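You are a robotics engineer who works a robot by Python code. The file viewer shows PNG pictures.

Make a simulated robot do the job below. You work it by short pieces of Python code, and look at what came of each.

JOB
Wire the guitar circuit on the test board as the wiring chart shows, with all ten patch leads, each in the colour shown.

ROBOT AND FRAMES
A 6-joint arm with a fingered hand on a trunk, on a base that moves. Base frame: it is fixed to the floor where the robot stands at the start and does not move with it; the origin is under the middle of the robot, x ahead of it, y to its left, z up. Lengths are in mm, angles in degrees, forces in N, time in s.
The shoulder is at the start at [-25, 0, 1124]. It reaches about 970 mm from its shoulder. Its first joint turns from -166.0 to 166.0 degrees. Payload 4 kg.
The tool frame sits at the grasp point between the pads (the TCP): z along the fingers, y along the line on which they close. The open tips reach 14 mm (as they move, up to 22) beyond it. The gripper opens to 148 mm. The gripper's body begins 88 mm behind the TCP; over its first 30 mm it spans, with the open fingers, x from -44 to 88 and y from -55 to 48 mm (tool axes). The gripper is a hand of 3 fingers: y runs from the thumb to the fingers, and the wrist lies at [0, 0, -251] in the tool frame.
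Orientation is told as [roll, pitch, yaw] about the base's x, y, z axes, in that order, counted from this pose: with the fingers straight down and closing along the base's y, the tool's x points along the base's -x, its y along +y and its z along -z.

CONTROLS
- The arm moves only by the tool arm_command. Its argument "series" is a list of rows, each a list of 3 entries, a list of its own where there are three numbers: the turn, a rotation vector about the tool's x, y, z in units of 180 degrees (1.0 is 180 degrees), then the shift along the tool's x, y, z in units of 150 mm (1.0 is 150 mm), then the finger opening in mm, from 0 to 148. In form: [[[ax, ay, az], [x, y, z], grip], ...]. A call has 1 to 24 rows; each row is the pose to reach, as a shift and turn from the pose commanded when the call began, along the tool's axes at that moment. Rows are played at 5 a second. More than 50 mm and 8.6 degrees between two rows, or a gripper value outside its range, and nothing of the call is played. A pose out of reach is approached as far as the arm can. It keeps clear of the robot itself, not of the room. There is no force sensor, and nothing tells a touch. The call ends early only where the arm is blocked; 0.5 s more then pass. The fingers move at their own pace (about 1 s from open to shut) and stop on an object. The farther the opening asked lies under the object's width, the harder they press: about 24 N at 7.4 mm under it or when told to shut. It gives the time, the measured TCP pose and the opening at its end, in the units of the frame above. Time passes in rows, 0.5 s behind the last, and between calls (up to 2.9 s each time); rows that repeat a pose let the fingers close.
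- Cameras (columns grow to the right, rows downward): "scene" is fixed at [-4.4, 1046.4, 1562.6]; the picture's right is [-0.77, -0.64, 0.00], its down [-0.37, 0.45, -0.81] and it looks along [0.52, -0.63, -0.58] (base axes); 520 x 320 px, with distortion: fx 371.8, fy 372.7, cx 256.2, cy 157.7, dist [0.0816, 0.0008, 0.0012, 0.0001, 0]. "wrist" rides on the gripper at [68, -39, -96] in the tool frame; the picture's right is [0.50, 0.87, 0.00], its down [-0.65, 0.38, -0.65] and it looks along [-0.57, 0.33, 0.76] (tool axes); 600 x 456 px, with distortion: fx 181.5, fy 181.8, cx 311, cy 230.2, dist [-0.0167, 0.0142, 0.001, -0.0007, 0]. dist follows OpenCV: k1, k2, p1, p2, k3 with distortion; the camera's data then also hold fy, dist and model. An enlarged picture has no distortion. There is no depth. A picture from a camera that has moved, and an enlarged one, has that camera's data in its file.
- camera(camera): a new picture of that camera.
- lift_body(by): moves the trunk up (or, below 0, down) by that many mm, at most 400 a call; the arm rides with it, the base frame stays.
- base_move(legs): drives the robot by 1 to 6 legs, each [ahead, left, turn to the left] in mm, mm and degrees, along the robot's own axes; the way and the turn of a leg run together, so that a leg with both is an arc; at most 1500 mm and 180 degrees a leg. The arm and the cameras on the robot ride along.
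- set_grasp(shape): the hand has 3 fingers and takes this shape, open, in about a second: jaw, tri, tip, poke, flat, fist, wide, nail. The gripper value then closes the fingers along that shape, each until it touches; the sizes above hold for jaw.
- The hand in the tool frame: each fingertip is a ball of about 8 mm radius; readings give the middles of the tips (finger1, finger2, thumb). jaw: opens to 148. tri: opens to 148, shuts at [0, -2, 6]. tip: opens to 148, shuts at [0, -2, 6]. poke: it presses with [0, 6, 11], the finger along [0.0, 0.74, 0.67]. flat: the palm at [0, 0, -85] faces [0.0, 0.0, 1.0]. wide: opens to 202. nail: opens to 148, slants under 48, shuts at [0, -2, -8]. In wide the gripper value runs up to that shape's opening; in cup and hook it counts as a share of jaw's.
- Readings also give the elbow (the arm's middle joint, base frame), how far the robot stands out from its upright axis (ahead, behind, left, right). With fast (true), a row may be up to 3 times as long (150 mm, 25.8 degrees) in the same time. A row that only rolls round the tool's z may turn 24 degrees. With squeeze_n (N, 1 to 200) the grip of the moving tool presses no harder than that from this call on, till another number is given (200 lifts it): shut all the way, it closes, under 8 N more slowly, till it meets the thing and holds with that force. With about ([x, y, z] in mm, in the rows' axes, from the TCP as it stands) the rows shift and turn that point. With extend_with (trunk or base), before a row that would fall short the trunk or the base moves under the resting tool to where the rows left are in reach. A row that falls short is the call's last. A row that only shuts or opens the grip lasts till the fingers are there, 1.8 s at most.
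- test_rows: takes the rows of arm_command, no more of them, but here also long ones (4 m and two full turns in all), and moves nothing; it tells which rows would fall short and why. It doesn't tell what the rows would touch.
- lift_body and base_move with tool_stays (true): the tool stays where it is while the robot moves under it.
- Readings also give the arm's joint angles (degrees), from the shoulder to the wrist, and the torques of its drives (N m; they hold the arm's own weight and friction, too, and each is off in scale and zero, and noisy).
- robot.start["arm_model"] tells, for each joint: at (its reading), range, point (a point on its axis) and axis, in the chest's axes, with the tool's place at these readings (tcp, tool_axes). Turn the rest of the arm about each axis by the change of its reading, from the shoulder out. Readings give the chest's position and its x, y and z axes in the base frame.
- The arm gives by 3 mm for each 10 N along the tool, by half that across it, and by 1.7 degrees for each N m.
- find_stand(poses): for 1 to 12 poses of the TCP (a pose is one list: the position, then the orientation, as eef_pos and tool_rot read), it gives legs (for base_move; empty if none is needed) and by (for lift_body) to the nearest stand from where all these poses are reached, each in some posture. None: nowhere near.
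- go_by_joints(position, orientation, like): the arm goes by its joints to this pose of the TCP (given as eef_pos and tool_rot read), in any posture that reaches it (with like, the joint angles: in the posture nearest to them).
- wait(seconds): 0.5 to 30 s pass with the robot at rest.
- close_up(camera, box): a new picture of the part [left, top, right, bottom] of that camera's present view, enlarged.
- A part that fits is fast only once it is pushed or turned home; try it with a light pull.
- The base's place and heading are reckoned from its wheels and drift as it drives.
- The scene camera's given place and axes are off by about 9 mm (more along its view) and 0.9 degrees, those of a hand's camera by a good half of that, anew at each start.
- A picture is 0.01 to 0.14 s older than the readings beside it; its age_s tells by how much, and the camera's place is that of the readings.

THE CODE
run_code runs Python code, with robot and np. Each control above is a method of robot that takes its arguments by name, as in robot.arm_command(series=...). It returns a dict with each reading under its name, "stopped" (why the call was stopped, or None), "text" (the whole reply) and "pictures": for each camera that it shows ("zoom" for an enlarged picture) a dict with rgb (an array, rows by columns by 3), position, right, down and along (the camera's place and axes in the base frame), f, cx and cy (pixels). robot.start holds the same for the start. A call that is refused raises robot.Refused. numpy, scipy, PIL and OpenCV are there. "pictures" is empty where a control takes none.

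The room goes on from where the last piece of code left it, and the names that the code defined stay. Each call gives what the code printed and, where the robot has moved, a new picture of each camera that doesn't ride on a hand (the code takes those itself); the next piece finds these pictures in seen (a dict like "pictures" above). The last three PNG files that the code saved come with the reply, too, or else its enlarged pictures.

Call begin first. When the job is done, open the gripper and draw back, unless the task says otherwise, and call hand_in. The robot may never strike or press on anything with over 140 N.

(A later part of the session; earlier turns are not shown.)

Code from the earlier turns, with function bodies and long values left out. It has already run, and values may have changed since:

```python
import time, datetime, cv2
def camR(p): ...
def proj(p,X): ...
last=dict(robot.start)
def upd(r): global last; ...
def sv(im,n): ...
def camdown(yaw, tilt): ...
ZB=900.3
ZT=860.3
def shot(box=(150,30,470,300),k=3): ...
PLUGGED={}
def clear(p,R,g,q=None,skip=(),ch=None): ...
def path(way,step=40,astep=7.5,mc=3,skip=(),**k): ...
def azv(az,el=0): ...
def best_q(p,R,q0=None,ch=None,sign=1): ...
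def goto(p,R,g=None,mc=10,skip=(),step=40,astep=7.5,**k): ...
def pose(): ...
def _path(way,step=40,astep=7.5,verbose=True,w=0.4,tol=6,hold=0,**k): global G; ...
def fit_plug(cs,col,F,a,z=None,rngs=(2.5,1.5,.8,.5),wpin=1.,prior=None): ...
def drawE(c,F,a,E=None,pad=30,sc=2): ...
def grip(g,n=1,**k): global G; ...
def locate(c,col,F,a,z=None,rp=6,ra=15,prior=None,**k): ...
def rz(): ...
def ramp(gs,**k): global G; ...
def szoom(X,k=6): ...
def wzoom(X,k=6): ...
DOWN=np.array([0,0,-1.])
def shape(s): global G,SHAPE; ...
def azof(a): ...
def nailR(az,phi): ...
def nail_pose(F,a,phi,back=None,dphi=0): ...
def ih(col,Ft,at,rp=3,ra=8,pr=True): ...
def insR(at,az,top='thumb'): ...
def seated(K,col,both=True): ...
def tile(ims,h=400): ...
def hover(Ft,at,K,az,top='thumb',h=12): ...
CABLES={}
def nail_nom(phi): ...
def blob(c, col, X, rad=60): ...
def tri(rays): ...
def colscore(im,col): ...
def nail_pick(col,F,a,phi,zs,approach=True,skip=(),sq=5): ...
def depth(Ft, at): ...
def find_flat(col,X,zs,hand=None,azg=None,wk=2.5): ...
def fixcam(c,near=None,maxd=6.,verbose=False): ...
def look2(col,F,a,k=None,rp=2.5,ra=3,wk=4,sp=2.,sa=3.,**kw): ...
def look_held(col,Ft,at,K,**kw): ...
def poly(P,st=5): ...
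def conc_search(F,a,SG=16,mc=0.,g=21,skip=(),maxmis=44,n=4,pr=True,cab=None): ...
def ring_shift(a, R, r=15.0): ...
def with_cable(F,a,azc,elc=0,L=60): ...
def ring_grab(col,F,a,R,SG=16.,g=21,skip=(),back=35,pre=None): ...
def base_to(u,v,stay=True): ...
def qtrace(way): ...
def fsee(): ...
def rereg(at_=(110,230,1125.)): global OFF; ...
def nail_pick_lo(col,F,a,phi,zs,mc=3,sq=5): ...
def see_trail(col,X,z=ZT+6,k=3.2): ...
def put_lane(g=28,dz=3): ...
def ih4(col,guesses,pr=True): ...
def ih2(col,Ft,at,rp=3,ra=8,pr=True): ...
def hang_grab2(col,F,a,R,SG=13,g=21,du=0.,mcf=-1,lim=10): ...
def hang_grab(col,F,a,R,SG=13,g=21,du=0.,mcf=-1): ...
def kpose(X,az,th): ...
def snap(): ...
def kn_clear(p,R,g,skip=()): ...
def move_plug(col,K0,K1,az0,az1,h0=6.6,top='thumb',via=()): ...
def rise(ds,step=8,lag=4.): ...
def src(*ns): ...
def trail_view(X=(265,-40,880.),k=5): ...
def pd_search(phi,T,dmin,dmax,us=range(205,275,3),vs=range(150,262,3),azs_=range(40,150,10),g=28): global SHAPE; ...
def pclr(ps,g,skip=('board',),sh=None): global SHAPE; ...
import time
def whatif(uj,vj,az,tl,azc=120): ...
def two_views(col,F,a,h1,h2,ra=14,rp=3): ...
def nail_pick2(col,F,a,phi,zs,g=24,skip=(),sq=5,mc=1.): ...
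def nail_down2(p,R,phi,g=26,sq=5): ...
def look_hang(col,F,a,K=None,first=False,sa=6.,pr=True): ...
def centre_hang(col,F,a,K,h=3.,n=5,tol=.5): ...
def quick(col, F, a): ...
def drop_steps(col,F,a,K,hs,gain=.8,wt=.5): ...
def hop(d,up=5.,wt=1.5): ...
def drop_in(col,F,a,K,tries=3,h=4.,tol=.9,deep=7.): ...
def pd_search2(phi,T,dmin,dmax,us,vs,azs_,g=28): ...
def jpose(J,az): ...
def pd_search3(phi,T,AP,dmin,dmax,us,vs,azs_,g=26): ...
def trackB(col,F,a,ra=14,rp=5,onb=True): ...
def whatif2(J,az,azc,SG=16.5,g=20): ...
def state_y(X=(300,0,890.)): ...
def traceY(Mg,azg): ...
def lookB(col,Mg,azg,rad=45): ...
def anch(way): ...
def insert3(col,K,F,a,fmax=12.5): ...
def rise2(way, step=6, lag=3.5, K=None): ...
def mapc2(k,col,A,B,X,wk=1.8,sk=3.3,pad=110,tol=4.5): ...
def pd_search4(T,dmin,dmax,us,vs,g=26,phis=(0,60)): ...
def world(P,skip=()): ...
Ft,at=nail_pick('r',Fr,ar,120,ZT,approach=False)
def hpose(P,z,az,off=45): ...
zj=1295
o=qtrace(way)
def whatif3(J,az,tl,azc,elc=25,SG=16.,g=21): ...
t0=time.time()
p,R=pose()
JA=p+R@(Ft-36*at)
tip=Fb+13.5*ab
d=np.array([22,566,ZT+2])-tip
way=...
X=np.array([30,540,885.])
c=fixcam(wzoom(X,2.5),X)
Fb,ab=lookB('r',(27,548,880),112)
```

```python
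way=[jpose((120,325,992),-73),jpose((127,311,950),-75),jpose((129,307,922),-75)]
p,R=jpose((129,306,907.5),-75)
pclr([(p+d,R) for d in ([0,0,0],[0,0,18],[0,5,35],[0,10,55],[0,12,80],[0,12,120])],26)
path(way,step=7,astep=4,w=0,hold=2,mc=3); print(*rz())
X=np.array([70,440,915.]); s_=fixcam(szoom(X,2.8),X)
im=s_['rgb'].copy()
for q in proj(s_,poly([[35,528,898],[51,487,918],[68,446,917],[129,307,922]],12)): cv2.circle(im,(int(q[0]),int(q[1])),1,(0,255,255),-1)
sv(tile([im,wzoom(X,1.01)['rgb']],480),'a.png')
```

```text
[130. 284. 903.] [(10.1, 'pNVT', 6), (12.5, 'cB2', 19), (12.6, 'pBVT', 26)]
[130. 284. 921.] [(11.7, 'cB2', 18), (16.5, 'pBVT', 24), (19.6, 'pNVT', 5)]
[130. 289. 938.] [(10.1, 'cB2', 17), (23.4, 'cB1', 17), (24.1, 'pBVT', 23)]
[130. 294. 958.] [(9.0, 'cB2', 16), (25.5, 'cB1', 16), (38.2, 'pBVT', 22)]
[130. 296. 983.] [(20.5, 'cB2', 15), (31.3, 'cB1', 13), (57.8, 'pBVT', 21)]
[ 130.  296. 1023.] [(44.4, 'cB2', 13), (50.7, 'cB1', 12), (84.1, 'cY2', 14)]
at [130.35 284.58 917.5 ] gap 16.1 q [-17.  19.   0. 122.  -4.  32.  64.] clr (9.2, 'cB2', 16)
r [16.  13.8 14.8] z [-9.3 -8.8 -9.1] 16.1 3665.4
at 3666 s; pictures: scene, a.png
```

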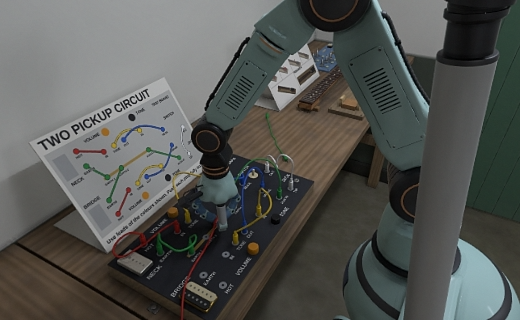

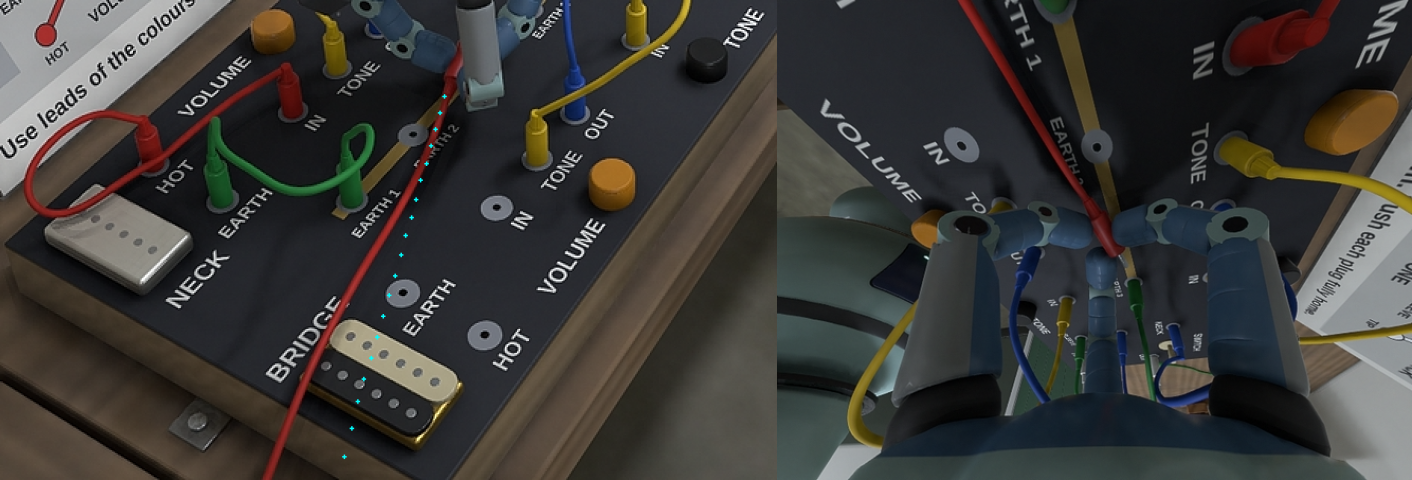

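```python
X=np.array([70,475,912.]); s_=fixcam(szoom(X,6),X)
m=(colscore(s_['rgb'],'r')>0)
for y in range(20,320,40):
    xs=np.where(m[y])[0]
    if len(xs):
        d=camR(s_)@np.r_[(np.array([xs.mean(),y])-[s_['cx'],s_['cy']])/s_['f'],1]; o=s_['position']
        print(y,[(o+d*(z-o[2])/d[2])[:2].round().tolist() for z in (903,918,935)])
print(s_['position'].round())
sv(cv2.resize(s_['rgb'],None,fx=2,fy=2,interpolation=cv2.INTER_CUBIC),'a.png')
```

```text
20 [[106.0, 418.0], [97.0, 427.0], [87.0, 437.0]]
60 [[101.0, 436.0], [93.0, 444.0], [83.0, 454.0]]
100 [[96.0, 452.0], [87.0, 460.0], [78.0, 469.0]]
140 [[89.0, 467.0], [81.0, 475.0], [71.0, 483.0]]
180 [[82.0, 480.0], [73.0, 488.0], [64.0, 496.0]]
220 [[73.0, 493.0], [65.0, 500.0], [56.0, 509.0]]
260 [[65.0, 505.0], [57.0, 512.0], [49.0, 520.0]]
300 [[57.0, 517.0], [50.0, 524.0], [41.0, 531.0]]
[-276.  808. 1560.]
at 3666 s; pictures: a.png
```

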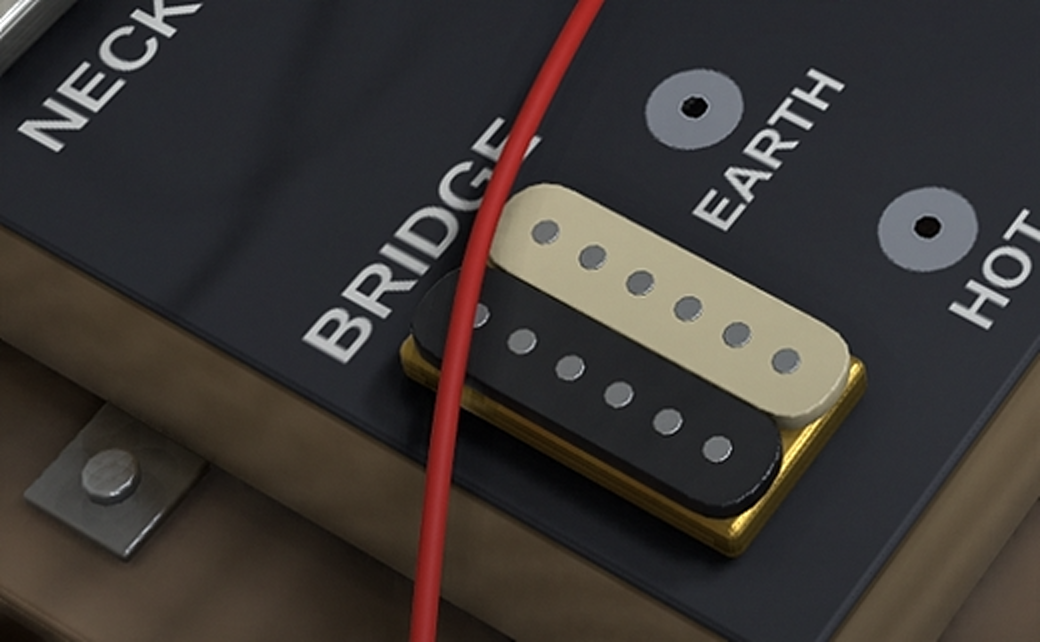

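```python
p,R=jpose((133,300,907.5),-75)
W_=[([0,0,10],0),([0,1,19],0),([1,7,32],0),([3,14,50],0),([4,18,75],0),([4,18,120],0)]
pclr([(p,R)]+[(p+d,R) for d,t in W_],26)
path([jpose((133,300,914),-75)],step=3,w=0,hold=1,mc=3)
p[2]=ZB+3; _path([(p,R)],w=0,step=3,hold=1); ramp(list(np.linspace(14,26,8)),squeeze_n=5)
rise2(W_,step=6)
p,R=pose(); path([(p+[-20,30,60],R)],verbose=False); shape('jaw')
sv(szoom(np.array([80,420,915.]),2.4)['rgb'],'b.png')
goto(np.array([60,470,1090.]),camdown(0,8),135,hold=2,verbose=False)
X=np.array([35,545,885.]); c=fixcam(wzoom(X,1.6),X); sv(c['rgb'],'a.png')
```

```text
[134. 278. 903.] [(8.1, 'cB1', 30), (9.7, 'pNVT', 6), (10.6, 'pE3', 16)]
[134. 278. 913.] [(13.4, 'cB1', 8), (13.8, 'pE3', 15), (14.4, 'pNVT', 6)]
[134. 279. 922.] [(13.9, 'cB1', 7), (14.1, 'cB2', 18), (18.3, 'pE3', 14)]
[135. 285. 935.] [(14.2, 'cB2', 17), (16.9, 'cB1', 17), (23.8, 'pNVT', 4)]
[137. 292. 953.] [(14.8, 'cB2', 16), (17.5, 'cB1', 16), (32.3, 'pNVT', 3)]
[138. 296. 978.] [(23.5, 'cB1', 14), (23.6, 'cB2', 16), (52.4, 'pNVT', 3)]
[ 138.  296. 1023.] [(46.3, 'cB1', 12), (48.3, 'cB2', 13), (84.8, 'cG3', 13)]
at [134.35 277.58 909.5 ] gap 16.1 q [-16.  20.   0. 122.  -4.  31.  63.] clr (9.2, 'board', 0)
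at 3683 s; pictures: scene, b.png, a.png
```

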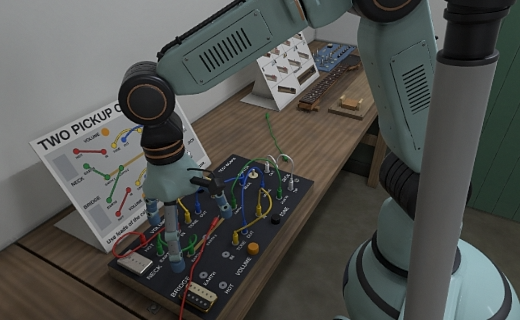

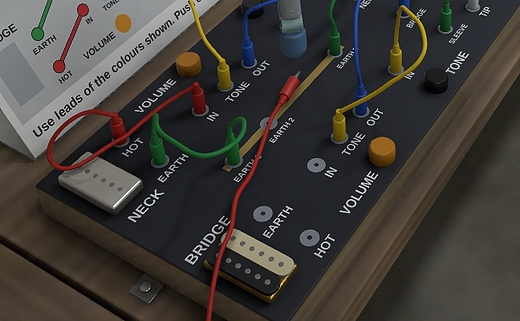

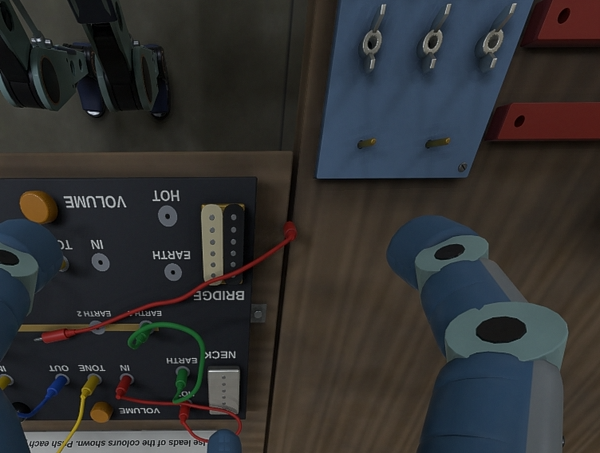

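```python
def two_views2(col,M,a,hands,ra=18,rp=3,rad=35,wk=3.5):
    cs=[]; M=np.array(M,float)
    for h in hands:
        goto(np.array(h,float),camdown(0,8),135,hold=2,verbose=False); cw=fixcam(wzoom(M,1.6),M); c=dict(wzoom(M,wk)); c['position']=c['position']+cw.get('fix',np.zeros(3)); cs.append(c); print('  fix',cw.get('fix'),cw['nfix'])
    M,res=tri([blob(c,col,M,rad) for c in cs]); print('  blob',M.round(),res)
    F,a=locate(cs,col,M+13*a,a,rp=rp,ra=ra)
    print('  F',F.round(1),'az',round(azof(a)),'tilt',round(np.degrees(np.arccos(-a[2]))),'joint',(F-36*a).round(),'tip z',round((F+13.5*a)[2]-ZT,1),fit_plug.info)
    sv(tile([drawE(c,F,a,e,pad=170) for c,e in zip(cs,fit_plug.E)],450),'a.png'); two_views2.cs=cs; return F,a
F,a=two_views2('r',(42,535,876),azv(112,-55),[(-10,555,1030),(130,565,1035)])
```

```text
fix [-0.68 -0.32  0.  ] 6
  fix [-0.73 -1.05  0.  ] 5
  blob [ 46. 535. 874.] [0.4, 0.4]
  F [ 43.7 536.4 861.5] az 142 tilt 9 joint [ 48. 533. 897.] tip z -12.1 (99, 74)
at 3686 s; pictures: scene, a.png
```

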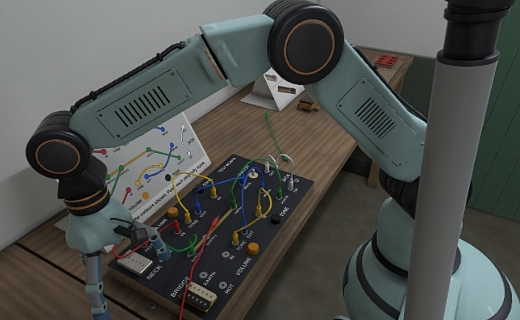

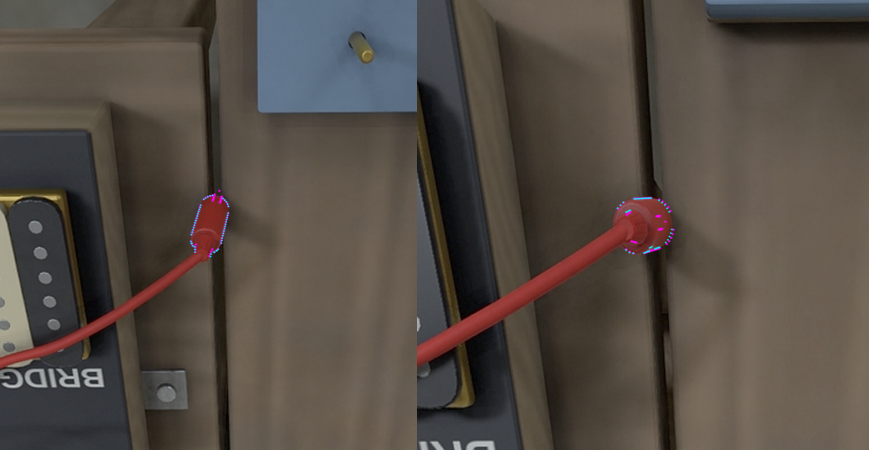

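```python
with_cable(F,a,-62,35,L=45)
Rs=conc_search(F,a,SG=17,n=9,mc=2.)
for i,R in enumerate(Rs):
    z=R[:,2]; p=F-a*17+ring_shift(a,R)-z*6; print(i,[(b,clear(p-z*b,R,21)[0][:2]) for b in (0,15,30,45)])
CABLES.pop('tmp',None); sv(two_views2.cs[0]['rgb'],'a.png')
```

```text
0 mis 0 clr 3.1 z [-0.12  0.1  -0.99] thumb az -140 [-46.  32.   0. 109.   6.  35.  -1.] [[43, 553, 880], [63, 529, 876], [32, 523, 879]]
   1 mis 0 clr 3.1 z [-0.12  0.1  -0.99] thumb az 100 [-46.  32.   0. 109.   6.  35. 119.] [[63, 529, 876], [32, 523, 879], [43, 553, 880]]
   2 mis 0 clr 5.1 z [-0.12  0.1  -0.99] thumb az -30 [ -46.   32.    0.  109.    6.   35. -110.] [[30, 525, 879], [46, 553, 880], [62, 526, 875]]
   3 mis 0 clr 5.1 z [-0.12  0.1  -0.99] thumb az -150 [-46.  32.   0. 109.   6.  35.   9.] [[46, 553, 880], [62, 526, 875], [30, 525, 879]]
   4 mis 0 clr 5.1 z [-0.12  0.1  -0.99] thumb az 90 [-46.  32.   0. 109.   6.  35. 129.] [[62, 526, 875], [30, 525, 879], [46, 553, 880]]
   5 mis 4 clr 3.2 z [-0.06  0.07 -1.  ] thumb az -20 [ -48.   31.    0.  111.   -1.   32. -113.] [[32, 523, 878], [43, 553, 880], [63, 528, 877]]
   6 mis 4 clr 3.2 z [-0.06  0.07 -1.  ] thumb az -140 [-48.  31.   0. 111.  -1.  32.   7.] [[43, 553, 880], [63, 528, 877], [32, 523, 878]]
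   7 mis 4 clr 3.2 z [-0.06  0.07 -1.  ] thumb az 100 [-48.  31.   0. 111.  -1.  32. 127.] [[63, 528, 877], [32, 523, 878], [43, 553, 880]]
   8 mis 4 clr 4.8 z [-0.06  0.07 -1.  ] thumb az -30 [ -48.   31.    0.  111.   -1.   32. -103.] [[30, 525, 879], [46, 553, 880], [62, 526, 877]]
   9 mis 4 clr 4.8 z [-0.06  0.07 -1.  ] thumb az -150 [-48.  31.   0. 111.  -1.  32.  17.] [[46, 553, 880], [62, 526, 877], [30, 525, 879]]
   10 mis 4 clr 4.8 z [-0.06  0.07 -1.  ] thumb az 90 [-48.  31.   0. 111.  -1.  32. 137.] [[62, 526, 877], [30, 525, 879], [46, 553, 880]]
0 [(0, (3.1, 'board')), (15, (7.2, 'ctmp')), (30, (2.7, 'ctmp')), (45, (6.0, 'ctmp'))]
1 [(0, (3.1, 'board')), (15, (7.2, 'ctmp')), (30, (2.7, 'ctmp')), (45, (6.0, 'ctmp'))]
2 [(0, (5.1, 'board')), (15, (6.6, 'ctmp')), (30, (0.4, 'ctmp')), (45, (3.2, 'ctmp'))]
3 [(0, (5.1, 'board')), (15, (6.6, 'ctmp')), (30, (0.4, 'ctmp')), (45, (3.2, 'ctmp'))]
4 [(0, (5.1, 'board')), (15, (6.6, 'ctmp')), (30, (0.4, 'ctmp')), (45, (3.2, 'ctmp'))]
5 [(0, (3.2, 'board')), (15, (5.7, 'ctmp')), (30, (1.2, 'ctmp')), (45, (6.1, 'ctmp'))]
6 [(0, (3.2, 'board')), (15, (5.7, 'ctmp')), (30, (1.2, 'ctmp')), (45, (6.1, 'ctmp'))]
7 [(0, (3.2, 'board')), (15, (5.7, 'ctmp')), (30, (1.2, 'ctmp')), (45, (6.1, 'ctmp'))]
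8 [(0, (7.4, 'board')), (15, (4.8, 'ctmp')), (30, (-1.3, 'ctmp')), (45, (3.3, 'ctmp'))]
9 [(0, (7.4, 'board')), (15, (4.8, 'ctmp')), (30, (-1.3, 'ctmp')), (45, (3.3, 'ctmp'))]
10 [(0, (7.4, 'board')), (15, (4.8, 'ctmp')), (30, (-1.3, 'ctmp')), (45, (3.3, 'ctmp'))]
at 3686 s; pictures: a.png
```

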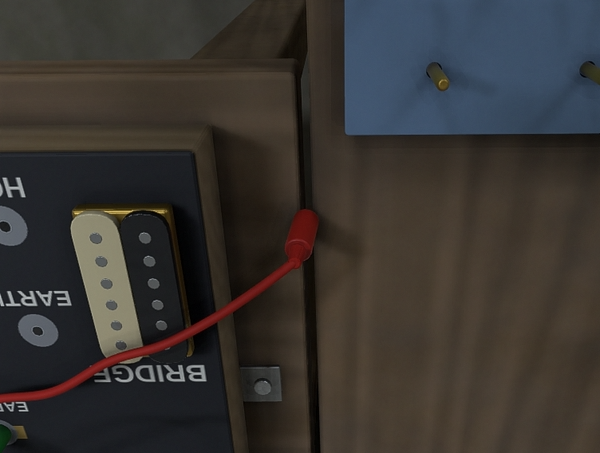

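```python
Ft,at=ring_grab('r',F,a,Rs[0],SG=17,back=45)
grip(6,3,squeeze_n=12)
p,R=pose(); rise([-R[:,2]*8,-R[:,2]*18,-R[:,2]*30+[0,0,10],-R[:,2]*35+[0,0,35]],step=5)
Ft,at=ih2('r',Ft,at,ra=6); print(depth(Ft,at),*rz())
sv(tile([drawE(ih.c,Ft,at,fit_plug.E[0],pad=200),szoom(np.array([80,420,930.]),2.2)['rgb']],400),'b.png')
```

```text
refit [ 0.5  1.1 -1.1] [-0.01  0.    0.  ] (47, 47)
  contact 0.1
   [-0.3  0.6 23.3] [-0.02  0.02  1.  ] ang 1.6 s [-18.6 -18.5 -19.3] d [11.9 12.2 11.6] (26, 21) gap 10.9
   in [5.5, 6.1, 6.3] r [12.1 12.3 11.4] z [4.8 4.5 4.3] 10.9 3694.7
   [-0.9  1.1 24.6] [-0. -0.  1.] ang 0.3 s [-19.1 -19.3 -19.9] d [12.4  9.6 12. ] (21, 17) gap 9.9
[4.8, 5.2, 6.7] r [12.1 10.9 10.8] z [5.5 5.2 4.7] 9.9 3700.0
at 3700 s; pictures: scene, a.png, b.png
```

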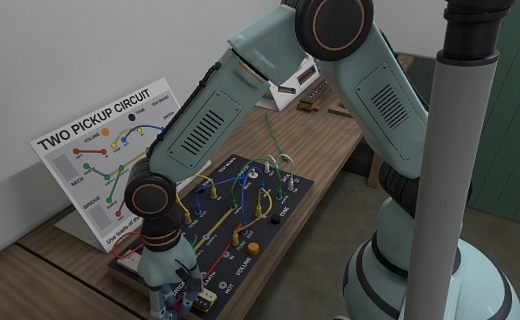

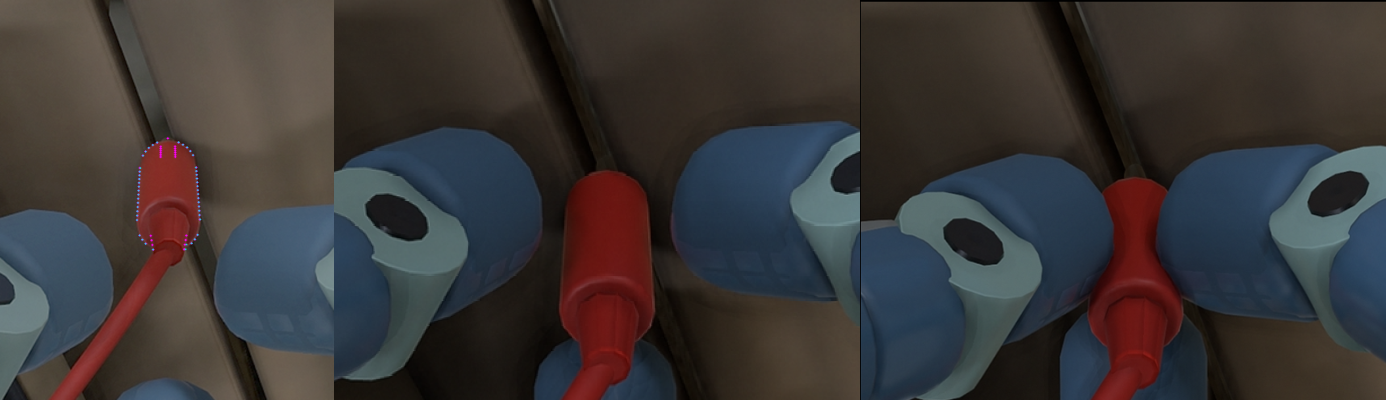

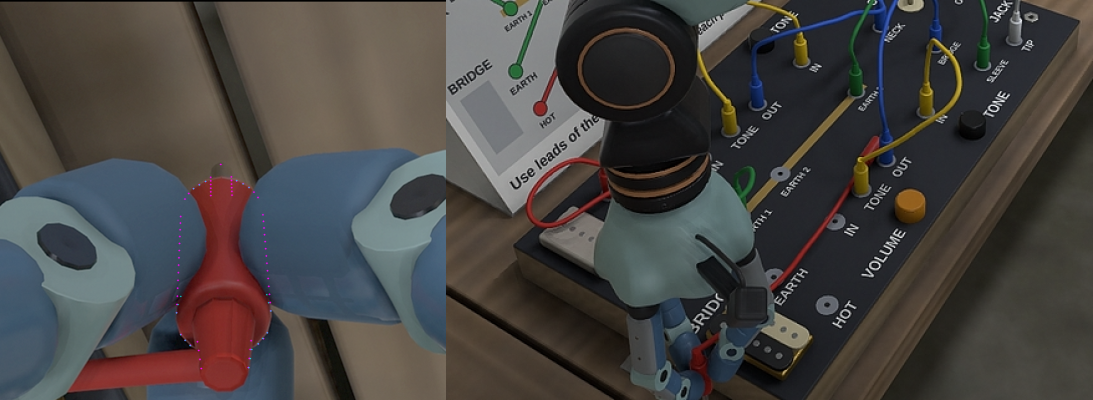

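```python
way=[(np.array([48,530,1000.]),insR(at,100,'f1')),(np.array([62,505,1085.]),insR(at,100,'f1')),(np.array([72,455,1165.]),insR(at,95,'f1')),(np.array([62,405,1220.]),insR(at,80,'f1'))]
qtrace(way); path(way[:2],step=10,astep=4,w=0); i0=szoom(np.array([90,380,950.]),2.2)['rgb']
path(way[2:],step=10,astep=4,w=.3); upd(robot.wait(seconds=1)); i1=szoom(np.array([70,390,1020.]),1.6)['rgb']; print(*rz())
sv(tile([i0,i1],420),'a.png')
```

```text
n 24 min q5 45.0 maxstep [1. 1. 0. 1. 3. 2. 4.] err 0.2 end [-41.  -4.   0.  98.  -5.  80.  20.]
at [  62.  505. 1085.] gap 9.8 q [-49.  11.   0. 103.  -6.  61.  10.] clr (46.6, 'puB', 20)
at [  62.05  405.02 1220.1 ] gap 9.7 q [-41.  -4.   0.  98.  -5.  80.  20.] clr (105.3, 'cG1', 10)
r [12.1 10.9 10.8] z [5.5 5.2 4.7] 9.7 3708.5
at 3709 s; pictures: scene, a.png
```

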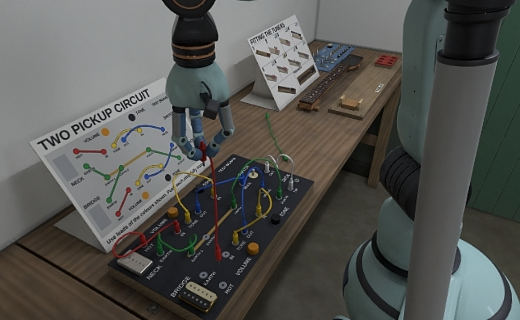

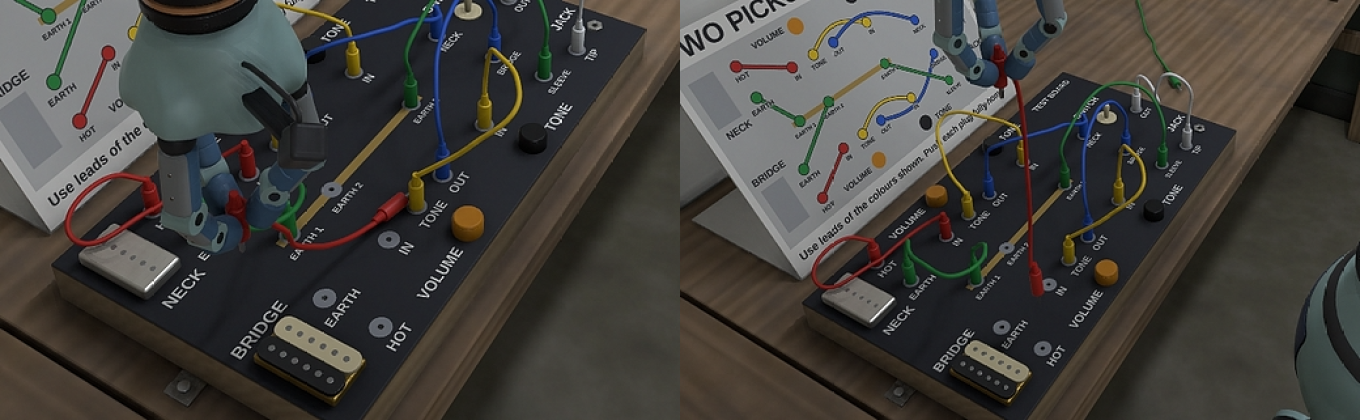

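```python
base_to(-480,150)
way=[(np.array([-75,400,1215.]),insR(at,20,'f1')),(np.array([-80,392,1060.]),insR(at,-25,'f1'))]
qtrace(way); path(way,step=13,astep=5,w=.4)
Ft,at=ih2('r',Ft,at,rp=2,ra=4); print(depth(Ft,at),*rz())
for az in (-45,-37,-30,-22,-15):
    ph,Rh=hover(Ft,at,'BVI',az,'f1',h=-13); q=best_q(ph,Rh); print(az,q[6].round(),[x for x in clear(ph,Rh,22,q) if x[1]!='board'][:2],clear(*hover(Ft,at,'BVI',az,'f1',h=12),22)[:1],min(kn_clear(ph+[0,0,z],Rh,22) for z in (0,15,30,45,60)))
sv(tile([drawE(ih.c,Ft,at,fit_plug.E[0],pad=200),szoom(np.array([0,380,930.]),2)['rgb']],380),'a.png')
```

```text
base None [-35.8, 369.6, 8.4] chest [-481.  150. 1127.] tcp [  61.  404. 1221.]
  n 28 min q5 56.0 maxstep [1. 2. 0. 3. 0. 2. 4.] err 0.2 end [-37.   9.   0. 109.  -6.  56. 123.]
at [ -80.46  392.38 1059.62] gap 9.7 q [-37.   9.   0. 109.  -6.  56. 124.] clr (143.3, 'cY2', 3)
   [ 0.2  0.6 23.5] [-0.  0.  1.] ang 0.2 s [-18.1 -18.2 -18.8] d [11.6 10.4 11.4] (20, 16) gap 9.7
[5.3, 5.8, 5.5] r [12.1 10.5 10.8] z [5.5 5.3 4.7] 9.7 3722.6
-45 129.0 [(11.1, 'cG1', 27), (13.6, 'pBVT', 2)] [(10.5, 'cG1', 26)] (9.1, 'cG1')
-37 121.0 [(16.0, 'cG1', 27), (17.4, 'pBVT', 1)] [(15.8, 'cG1', 26)] (14.6, 'cG1')
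-30 114.0 [(14.7, 'cY2', 16), (17.4, 'vB', 13)] [(19.9, 'cY2', 13)] (14.7, 'cY2')
-22 106.0 [(8.1, 'cY2', 16), (16.6, 'vB', 13)] [(16.1, 'cY2', 13)] (8.1, 'cY2')
-15 99.0 [(2.9, 'cY2', 16), (14.0, 'pBVT', 12)] [(13.0, 'cY2', 13)] (2.9, 'cY2')
at 3726 s; pictures: scene, a.png
```

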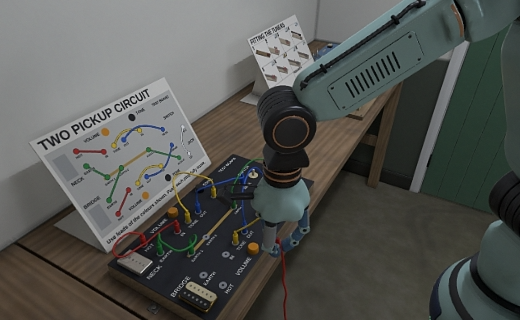

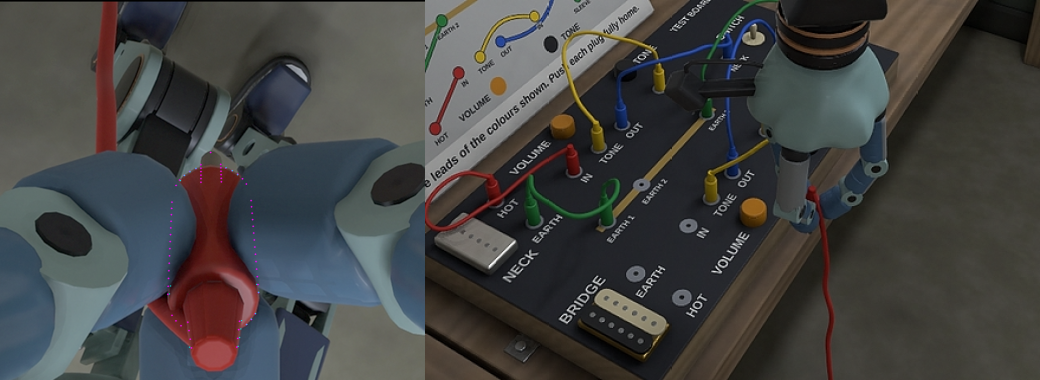

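```python
ph,Rh=hover(Ft,at,'BVI',-33,'f1',h=12)
way=[(np.array([-70,338,1040.]),Rh),(np.array([-20,338,1015.]),Rh),(np.array([45,344,995.]),Rh),(ph+[0,0,25],Rh),(ph,Rh)]
qtrace(way); path(way,step=11,hold=2,w=.6,mc=5)
F,a=look_held('r',Ft,at,'BVI'); i0=szoom(np.array([20,345,860.]),2.6)['rgb']
sv(tile([i0,drawE(look2.c,F,a,look2.E[0],pad=70),drawE(look2.s,F,a,look2.E[1],pad=40)],400),'b.png')
```

```text
n 19 min q5 50.0 maxstep [2. 2. 0. 3. 0. 2. 1.] err 0.2 end [-23.  32.   0.  91.  -4.  50. 117.]
at [ 70.79 347.19 950.  ] gap 9.7 q [-23.  32.   0.  90.  -4.  50. 117.] clr (21.0, 'cG1', 26)
  tip [ 2.3 -0.4 13.7] axis [-0.   -0.01 -1.  ] (62, 42) [23, 39] fix [-1.6  0.8]
at 3735 s; pictures: scene, b.png
```

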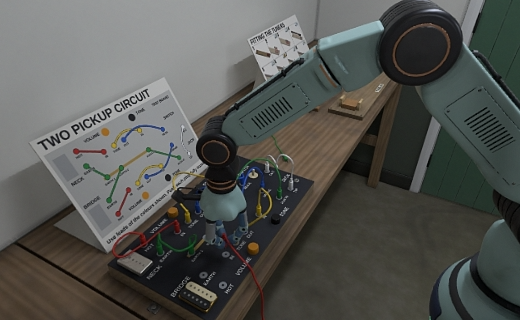

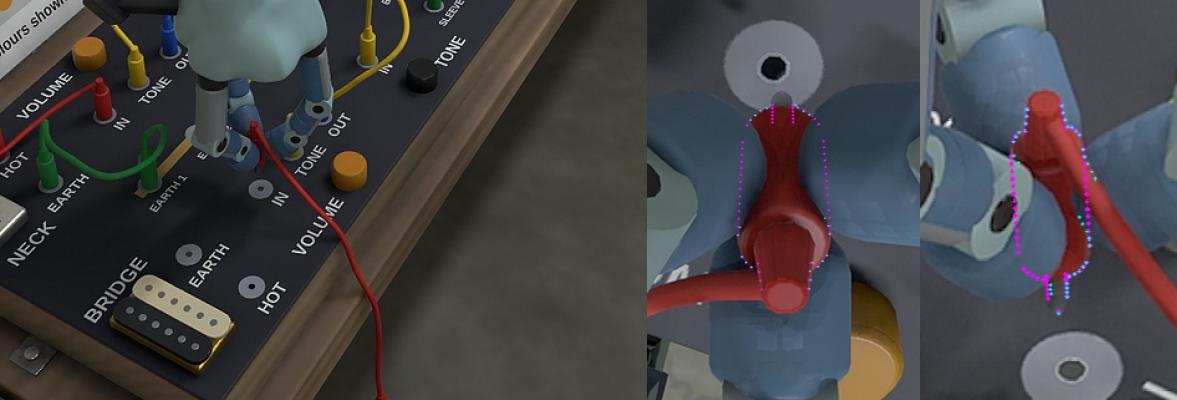

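```python
h=insert3('r','BVI',F,a)
p,R=pose(); print([kn_clear(p+[0,0,z],R,22) for z in (0,15,30,45,60,80)])
```

```text
tip [-0.1  0.1  4.4] axis [-0. -0. -1.] (58, 40) [23, 35] fix [-1.  -0.3]
  tip [-0.1  0.2  2.7] axis [-0. -0. -1.] (53, 38) [23, 30] fix [-0.9  0.1]
  push  -0:0.4 2:-0.0 5:1.4 7:3.1
  tip [-0.2  0.  -6.4] axis [ 0. -0. -1.] (60, 38) [25, 35] fix [-0.2  0.2]
   r [12.1 10.5 10.8] z [5.5 5.3 4.7] 10.0 3741.4
  push  9:2.0 11:4.9 13:6.7 14:9.5 16:7.0 17:6.7 19:7.4 20:12.4 22:14.3
  seated BVI [ 0.57  0.04 -0.93] [ 0.01 -0.   -1.  ] (32, 18)
[(16.6, 'cY2'), (17.1, 'cY2'), (18.5, 'cG1'), (22.3, 'cG1'), (28.4, 'cG1'), (41.7, 'cG1')]
at 3748 s; pictures: scene, a.png, b.png
```

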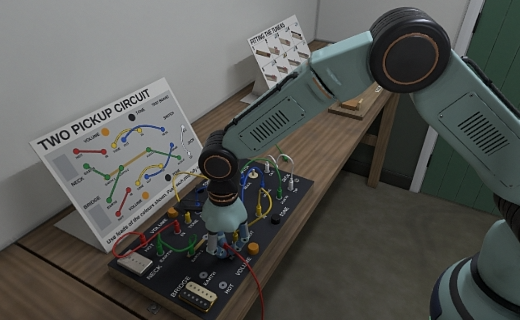

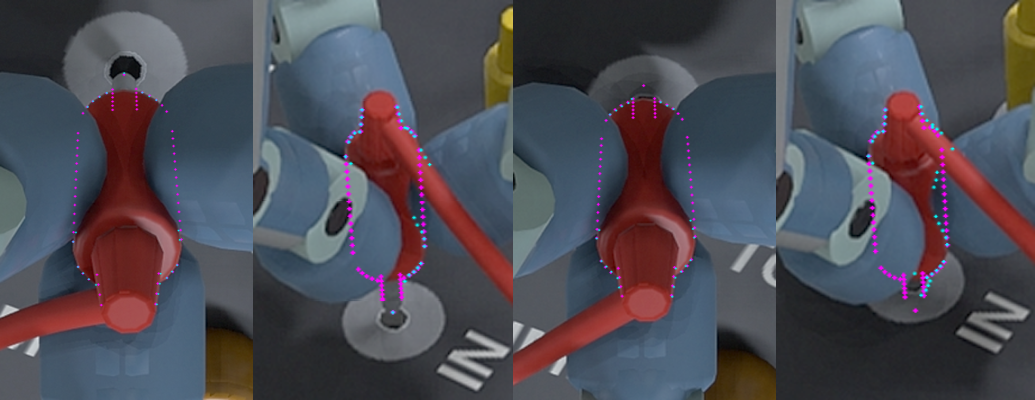

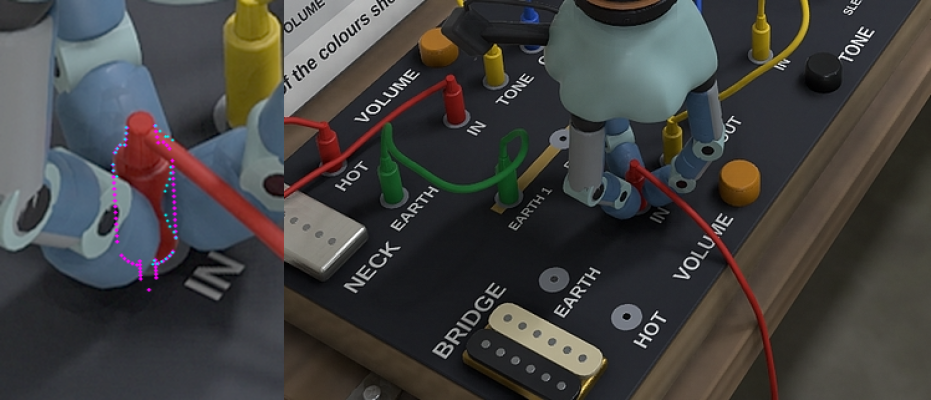

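```python
ramp(list(np.linspace(11,22,8)),squeeze_n=5)
rise2([([0,0,10],0),([0,0,22],0),([0,0,38],0),([0,0,60],0),([0,0,90],0),([0,0,135],0)],K='BVI',step=8); PLUGGED['BVI']='r'
print(seated('BVI','r')); i0=seated.im
p,R=pose(); path([(p+[0,-30,70],R)],verbose=False)
goto(np.array([20,330,1130.]),camdown(0,8),135,hold=2,verbose=False)
sv(tile([i0,wzoom(np.array([0,360,860.]),1.6)['rgb']],420),'a.png')
```

```text
seated BVI [-0.07  0.02 -0.14] [-0.  0. -1.] (102, 91)
-0.13644964833622453
at 3763 s; pictures: scene, a.png
```

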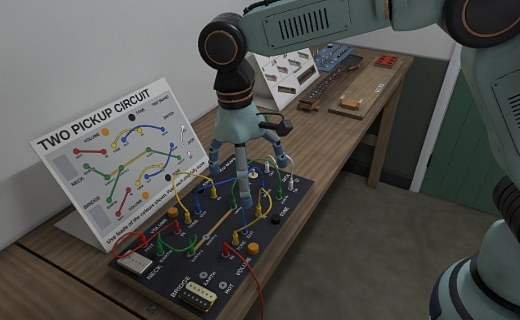

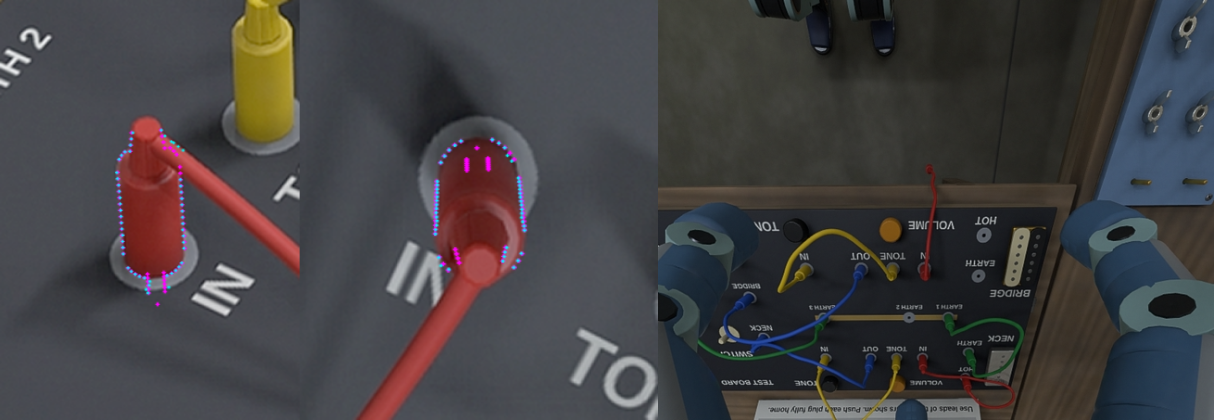

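```python
CABLES['R2']=poly([[69,347,937],[0,358,905],[-24,362,865],[-30,364,730]],5)
goto(np.array([60,150,1150.]),camdown(0,8),135,verbose=False)
base_to(-345,30)
rereg((130,60,1135.))
Fg,ag=find_flat('g',(143,-110),ZT,hand=[130,-120,1040],azg=140)
SHAPE='nail'
for phi in (120,):
    p,R=nail_pose(Fg,ag,phi); q=best_q(p,R); print(phi,None if q is None else q.round(),clear(p,R,30,q,('bench',))[:2])
    Rd=nailR(-75,phi); pd=np.array([133,300,907.5])+36*azv(-75)-Rd@nail_nom(phi)[0]; print([clear(pd+d,Rd,26,None,('board',))[0] for d in ([0,0,0],[0,0,19],[1,7,32],[3,14,50])])
SHAPE='jaw'
```

```text
base None [120.7, 271.2, 8.1] chest [-345.   30. 1129.] tcp [  61.  148. 1151.]
  disc [-0.7   0.58 -0.06  0.06  0.03 -0.18  9.  ]
  disc [-0.14  0.1   0.02  0.04 -0.   -0.01  9.  ]
  lies [ 136.6 -100.3  866.2] 136.9 (65, 40)
120 None [(37.6, 'board', 16), (57.6, 'pSWO', 16)]
[(8.1, 'cB1', 30), (12.9, 'cB1', 7), (14.2, 'cB2', 17), (14.8, 'cB2', 16)]
at 3772 s; pictures: scene, a.png
```

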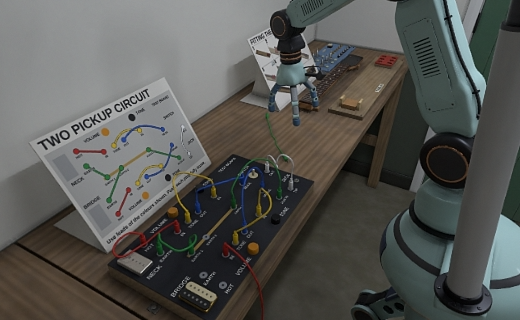

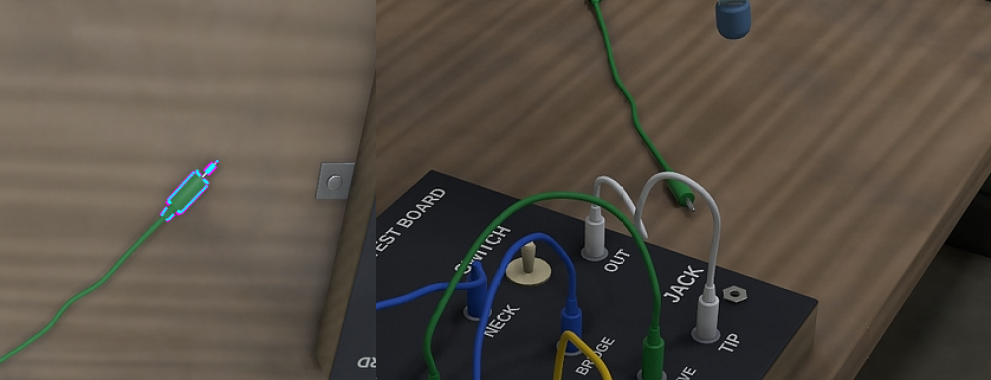

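```python
SHAPE='nail'; phi=240
p,R=nail_pose(Fg,ag,phi); q=best_q(p,R); print(phi,None if q is None else q.round(),clear(p,R,30,q,('bench',))[:2])
Rd=nailR(-75,phi); pd=np.array([133,300,907.5])+36*azv(-75)-Rd@nail_nom(phi)[0]; print([clear(pd+d,Rd,26,None,('board',))[0] for d in ([0,0,0],[0,0,19],[1,7,32],[3,14,50])])
SHAPE='jaw'
Ft,at=nail_pick('g',Fg,ag,240,ZT); print(np.round(last['joint angles']))
```

```text
240 [ 15.  33.   0. 108.   4.  32.  54.] [(37.6, 'board', 26), (57.6, 'pSWO', 26)]
[(8.1, 'cB1', 30), (12.9, 'cB1', 17), (14.2, 'cB2', 27), (14.8, 'cB2', 26)]
  refit [-2.4   0.17 -1.01] -0.2 (45, 44)
  down -3 1.6
  held r [13.6 15.7 16.1] z [-9.3 -8.7 -9. ] 17.0 3788.0
[ 15.  30.   0. 109.   3.  34.  54.]
at 3788 s; pictures: scene, a.png
```

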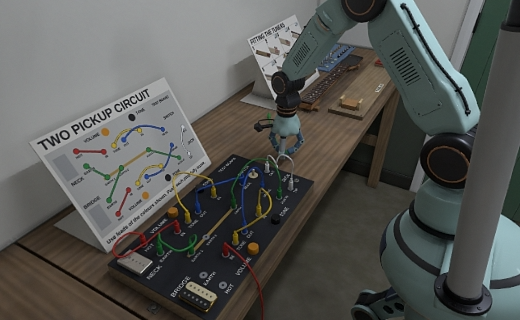

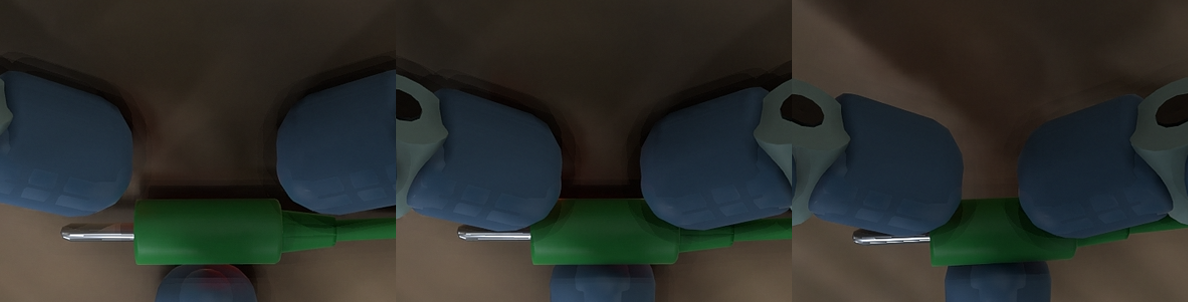

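```python
way=[jpose((185,-135,960),140),jpose((220,-145,1060),143),jpose((220,-120,1150),148),jpose((200,-70,1225),165),jpose((175,-15,1295),190)]
qtrace(way); path(way,step=11,astep=4.5,w=.3); upd(robot.wait(seconds=.5)); print(*rz())
i0=szoom(np.array([200,-20,1100.]),1.5)['rgb']
base_to(-300,170); print(*rz())
sv(tile([i0,shot((255,168,365,252),4)['rgb']],380),'a.png')
```

```text
n 35 min q5 36.0 maxstep [1. 1. 0. 2. 0. 2. 3.] err 0.2 end [ 5.  6.  0. 72.  1. 94. 14.]
at [ 152.59  -14.13 1290.74] gap 17.3 q [ 5.  6.  0. 72.  1. 94. 14.] clr (31.1, 'bench', 20)
r [14.3 15.6 16.1] z [-9.8 -9.3 -9. ] 17.3 3798.3
  base None [142.9, 409.1, 8.2] chest [-300.  171. 1127.] tcp [ 153.  -13. 1292.]
r [13.6 15.6 16.1] z [-9.4 -9.3 -9. ] 16.7 3802.1
at 3802 s; pictures: scene, a.png
```

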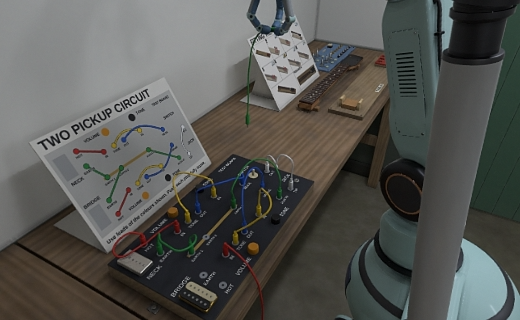

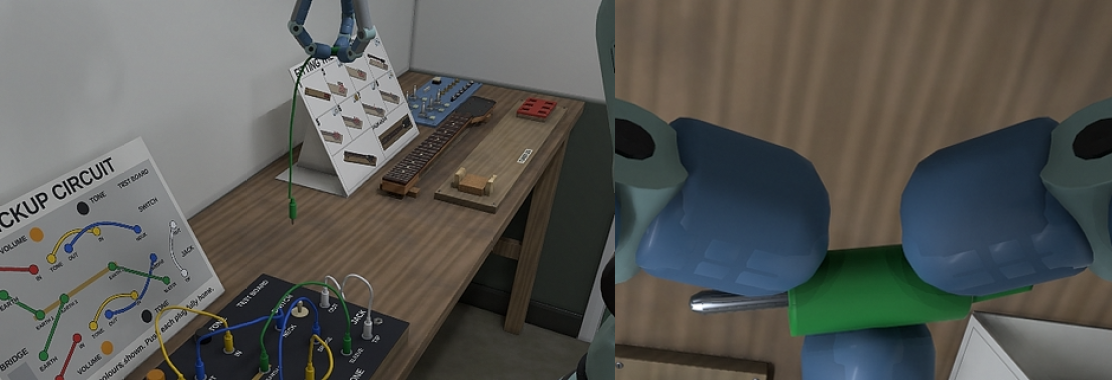

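```python
zj=1297
way=[hpose((222,20),zj,215),hpose((225,120),zj,255),hpose((230,250),zj,275),hpose((175,330),zj,285),hpose((85,362),zj,290),hpose((48,430),zj-5,293),hpose((44,536),zj-30,293),hpose((44,536),1175,293)]
o=qtrace(way); print(o[:,6].min().round(),o[:,6].max().round(),o[:,3].min().round())
path(way,step=12,astep=4.5,w=.3,hold=2); upd(robot.wait(seconds=2)); print(*rz())
X=np.array([44,536,912.]); c=fixcam(wzoom(X,2.2),X); s_=fixcam(szoom(X,4),X)
sv(tile([c['rgb'],s_['rgb']],450),'a.png')
```

```text
n 63 min q5 74.0 maxstep [2. 2. 0. 3. 0. 2. 3.] err 0.2 end [-47.   6.   0.  95.  -6.  74. -36.]
-63.0 -10.0 63.0
at [  65.91  472.84 1170.55] gap 17.6 q [-48.   6.   0.  95.  -6.  74. -36.] clr (185.3, 'cG1', 20)
r [14.4 16.1 14.8] z [-8.8 -8.8 -8.9] 16.5 3820.5
at 3821 s; pictures: scene, a.png
```

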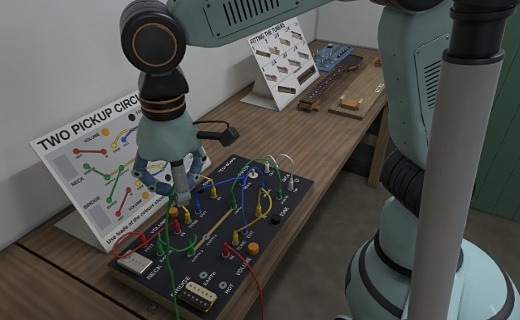

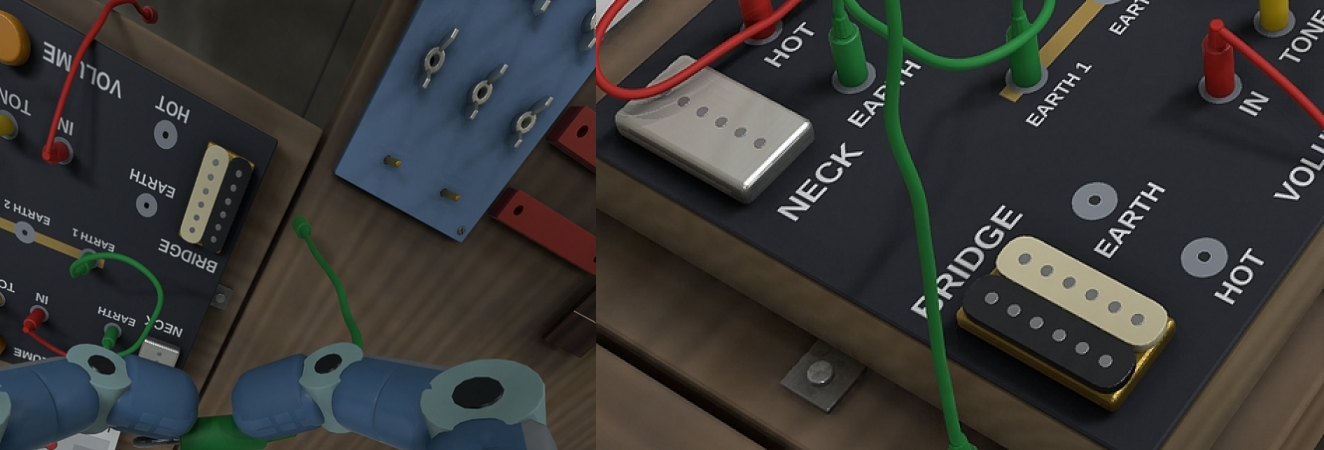

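```python
def look_slot(col,F):
    cw=fixcam(wzoom(F,2.2),F); c=dict(wzoom(F,6)); c['position']=c['position']+cw.get('fix',np.zeros(3)); z0=F[2]
    o,d,w=blob(c,col,F+[0,0,15],30); M=o+d*(z0+17-o[2])/d[2]
    F,a=locate([c],col,M-[0,0,17],DOWN,rp=3,ra=3,prior=lambda F_,a_:list(a_[:2]/.015)+[(F_[2]-z0)/1.])
    im=drawE(c,F,a,fit_plug.E[0],pad=400,sc=1) if False else c['rgb'].copy()
    for q in proj(c,np.array([[u,537,ZT] for u in range(10,90,3)],float)): cv2.circle(im,(int(q[0]),int(q[1])),1,(0,255,255),-1)
    for q in proj(c,np.array([F+13.5*a,F,F-26*a,F-36*a])): cv2.circle(im,(int(q[0]),int(q[1])),2,(255,0,255),-1)
    print('  F',F.round(1),a.round(2),fit_plug.info,cw.get('fix')); look_slot.im=im; return F,a
Fb,ab=look_slot('g',np.array([46,540,902.]))
s_=fixcam(szoom(np.array([50,525,930.]),6),X); im=s_['rgb'].copy()
for q in proj(s_,np.array([Fb-26*ab,Fb-36*ab])): cv2.circle(im,(int(q[0]),int(q[1])),2,(255,0,255),-1)
sv(tile([look_slot.im,im],500),'a.png')
```

```text
F [ 45.9 541.1 893.1] [ 0. -0. -1.] (44, 42) [-1.79 -0.23  0.  ]
at 3822 s; pictures: a.png
```

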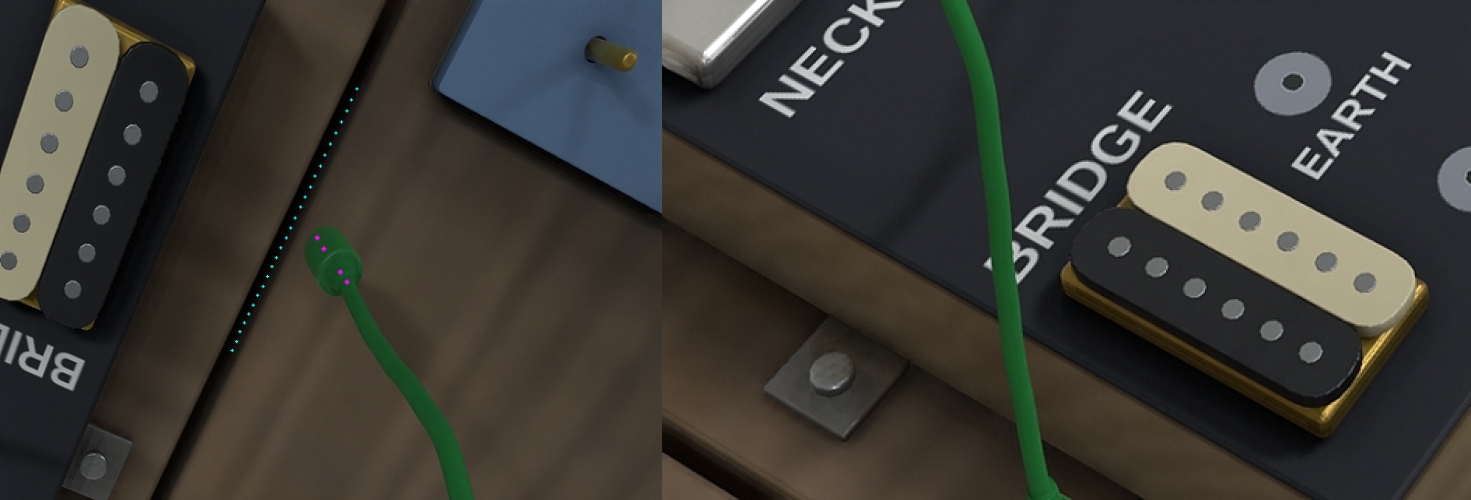

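```python
p,R=pose(); path([(p+[0,-3.5,4],R),(p+[0,-3.5,-10],R)],step=4,w=0,hold=2,verbose=False); upd(robot.wait(seconds=1))
Fb,ab=look_slot('g',np.array([46,537.5,886.])); i0=look_slot.im
p,R=pose(); dv=np.clip(537.3-Fb[1],-3,3)
path([(p+[0,dv,-6],R),(p+[0,dv,-28],R)],step=4,w=0,hold=2,verbose=False); upd(robot.wait(seconds=.5))
Fb,ab=look_slot('g',np.array([46,537,862.])); p,R=pose(); print('joint',(p+R@(Ft-36*at)).round(),*rz())
sv(tile([i0,look_slot.im],450),'a.png')
```

```text
F [ 44.8 536.9 881.9] [-0.   -0.02 -1.  ] (44, 43) [-1.49  2.    0.  ]
  F [ 46.2 536.8 858.5] [-0.01  0.12 -0.99] (44, 40) [-1.62  1.08  0.  ]
joint [  61.  492. 1137.] r [14.3 15.8 14.8] z [-8.8 -9.  -8.9] 15.9 3827.7
at 3828 s; pictures: scene, a.png
```

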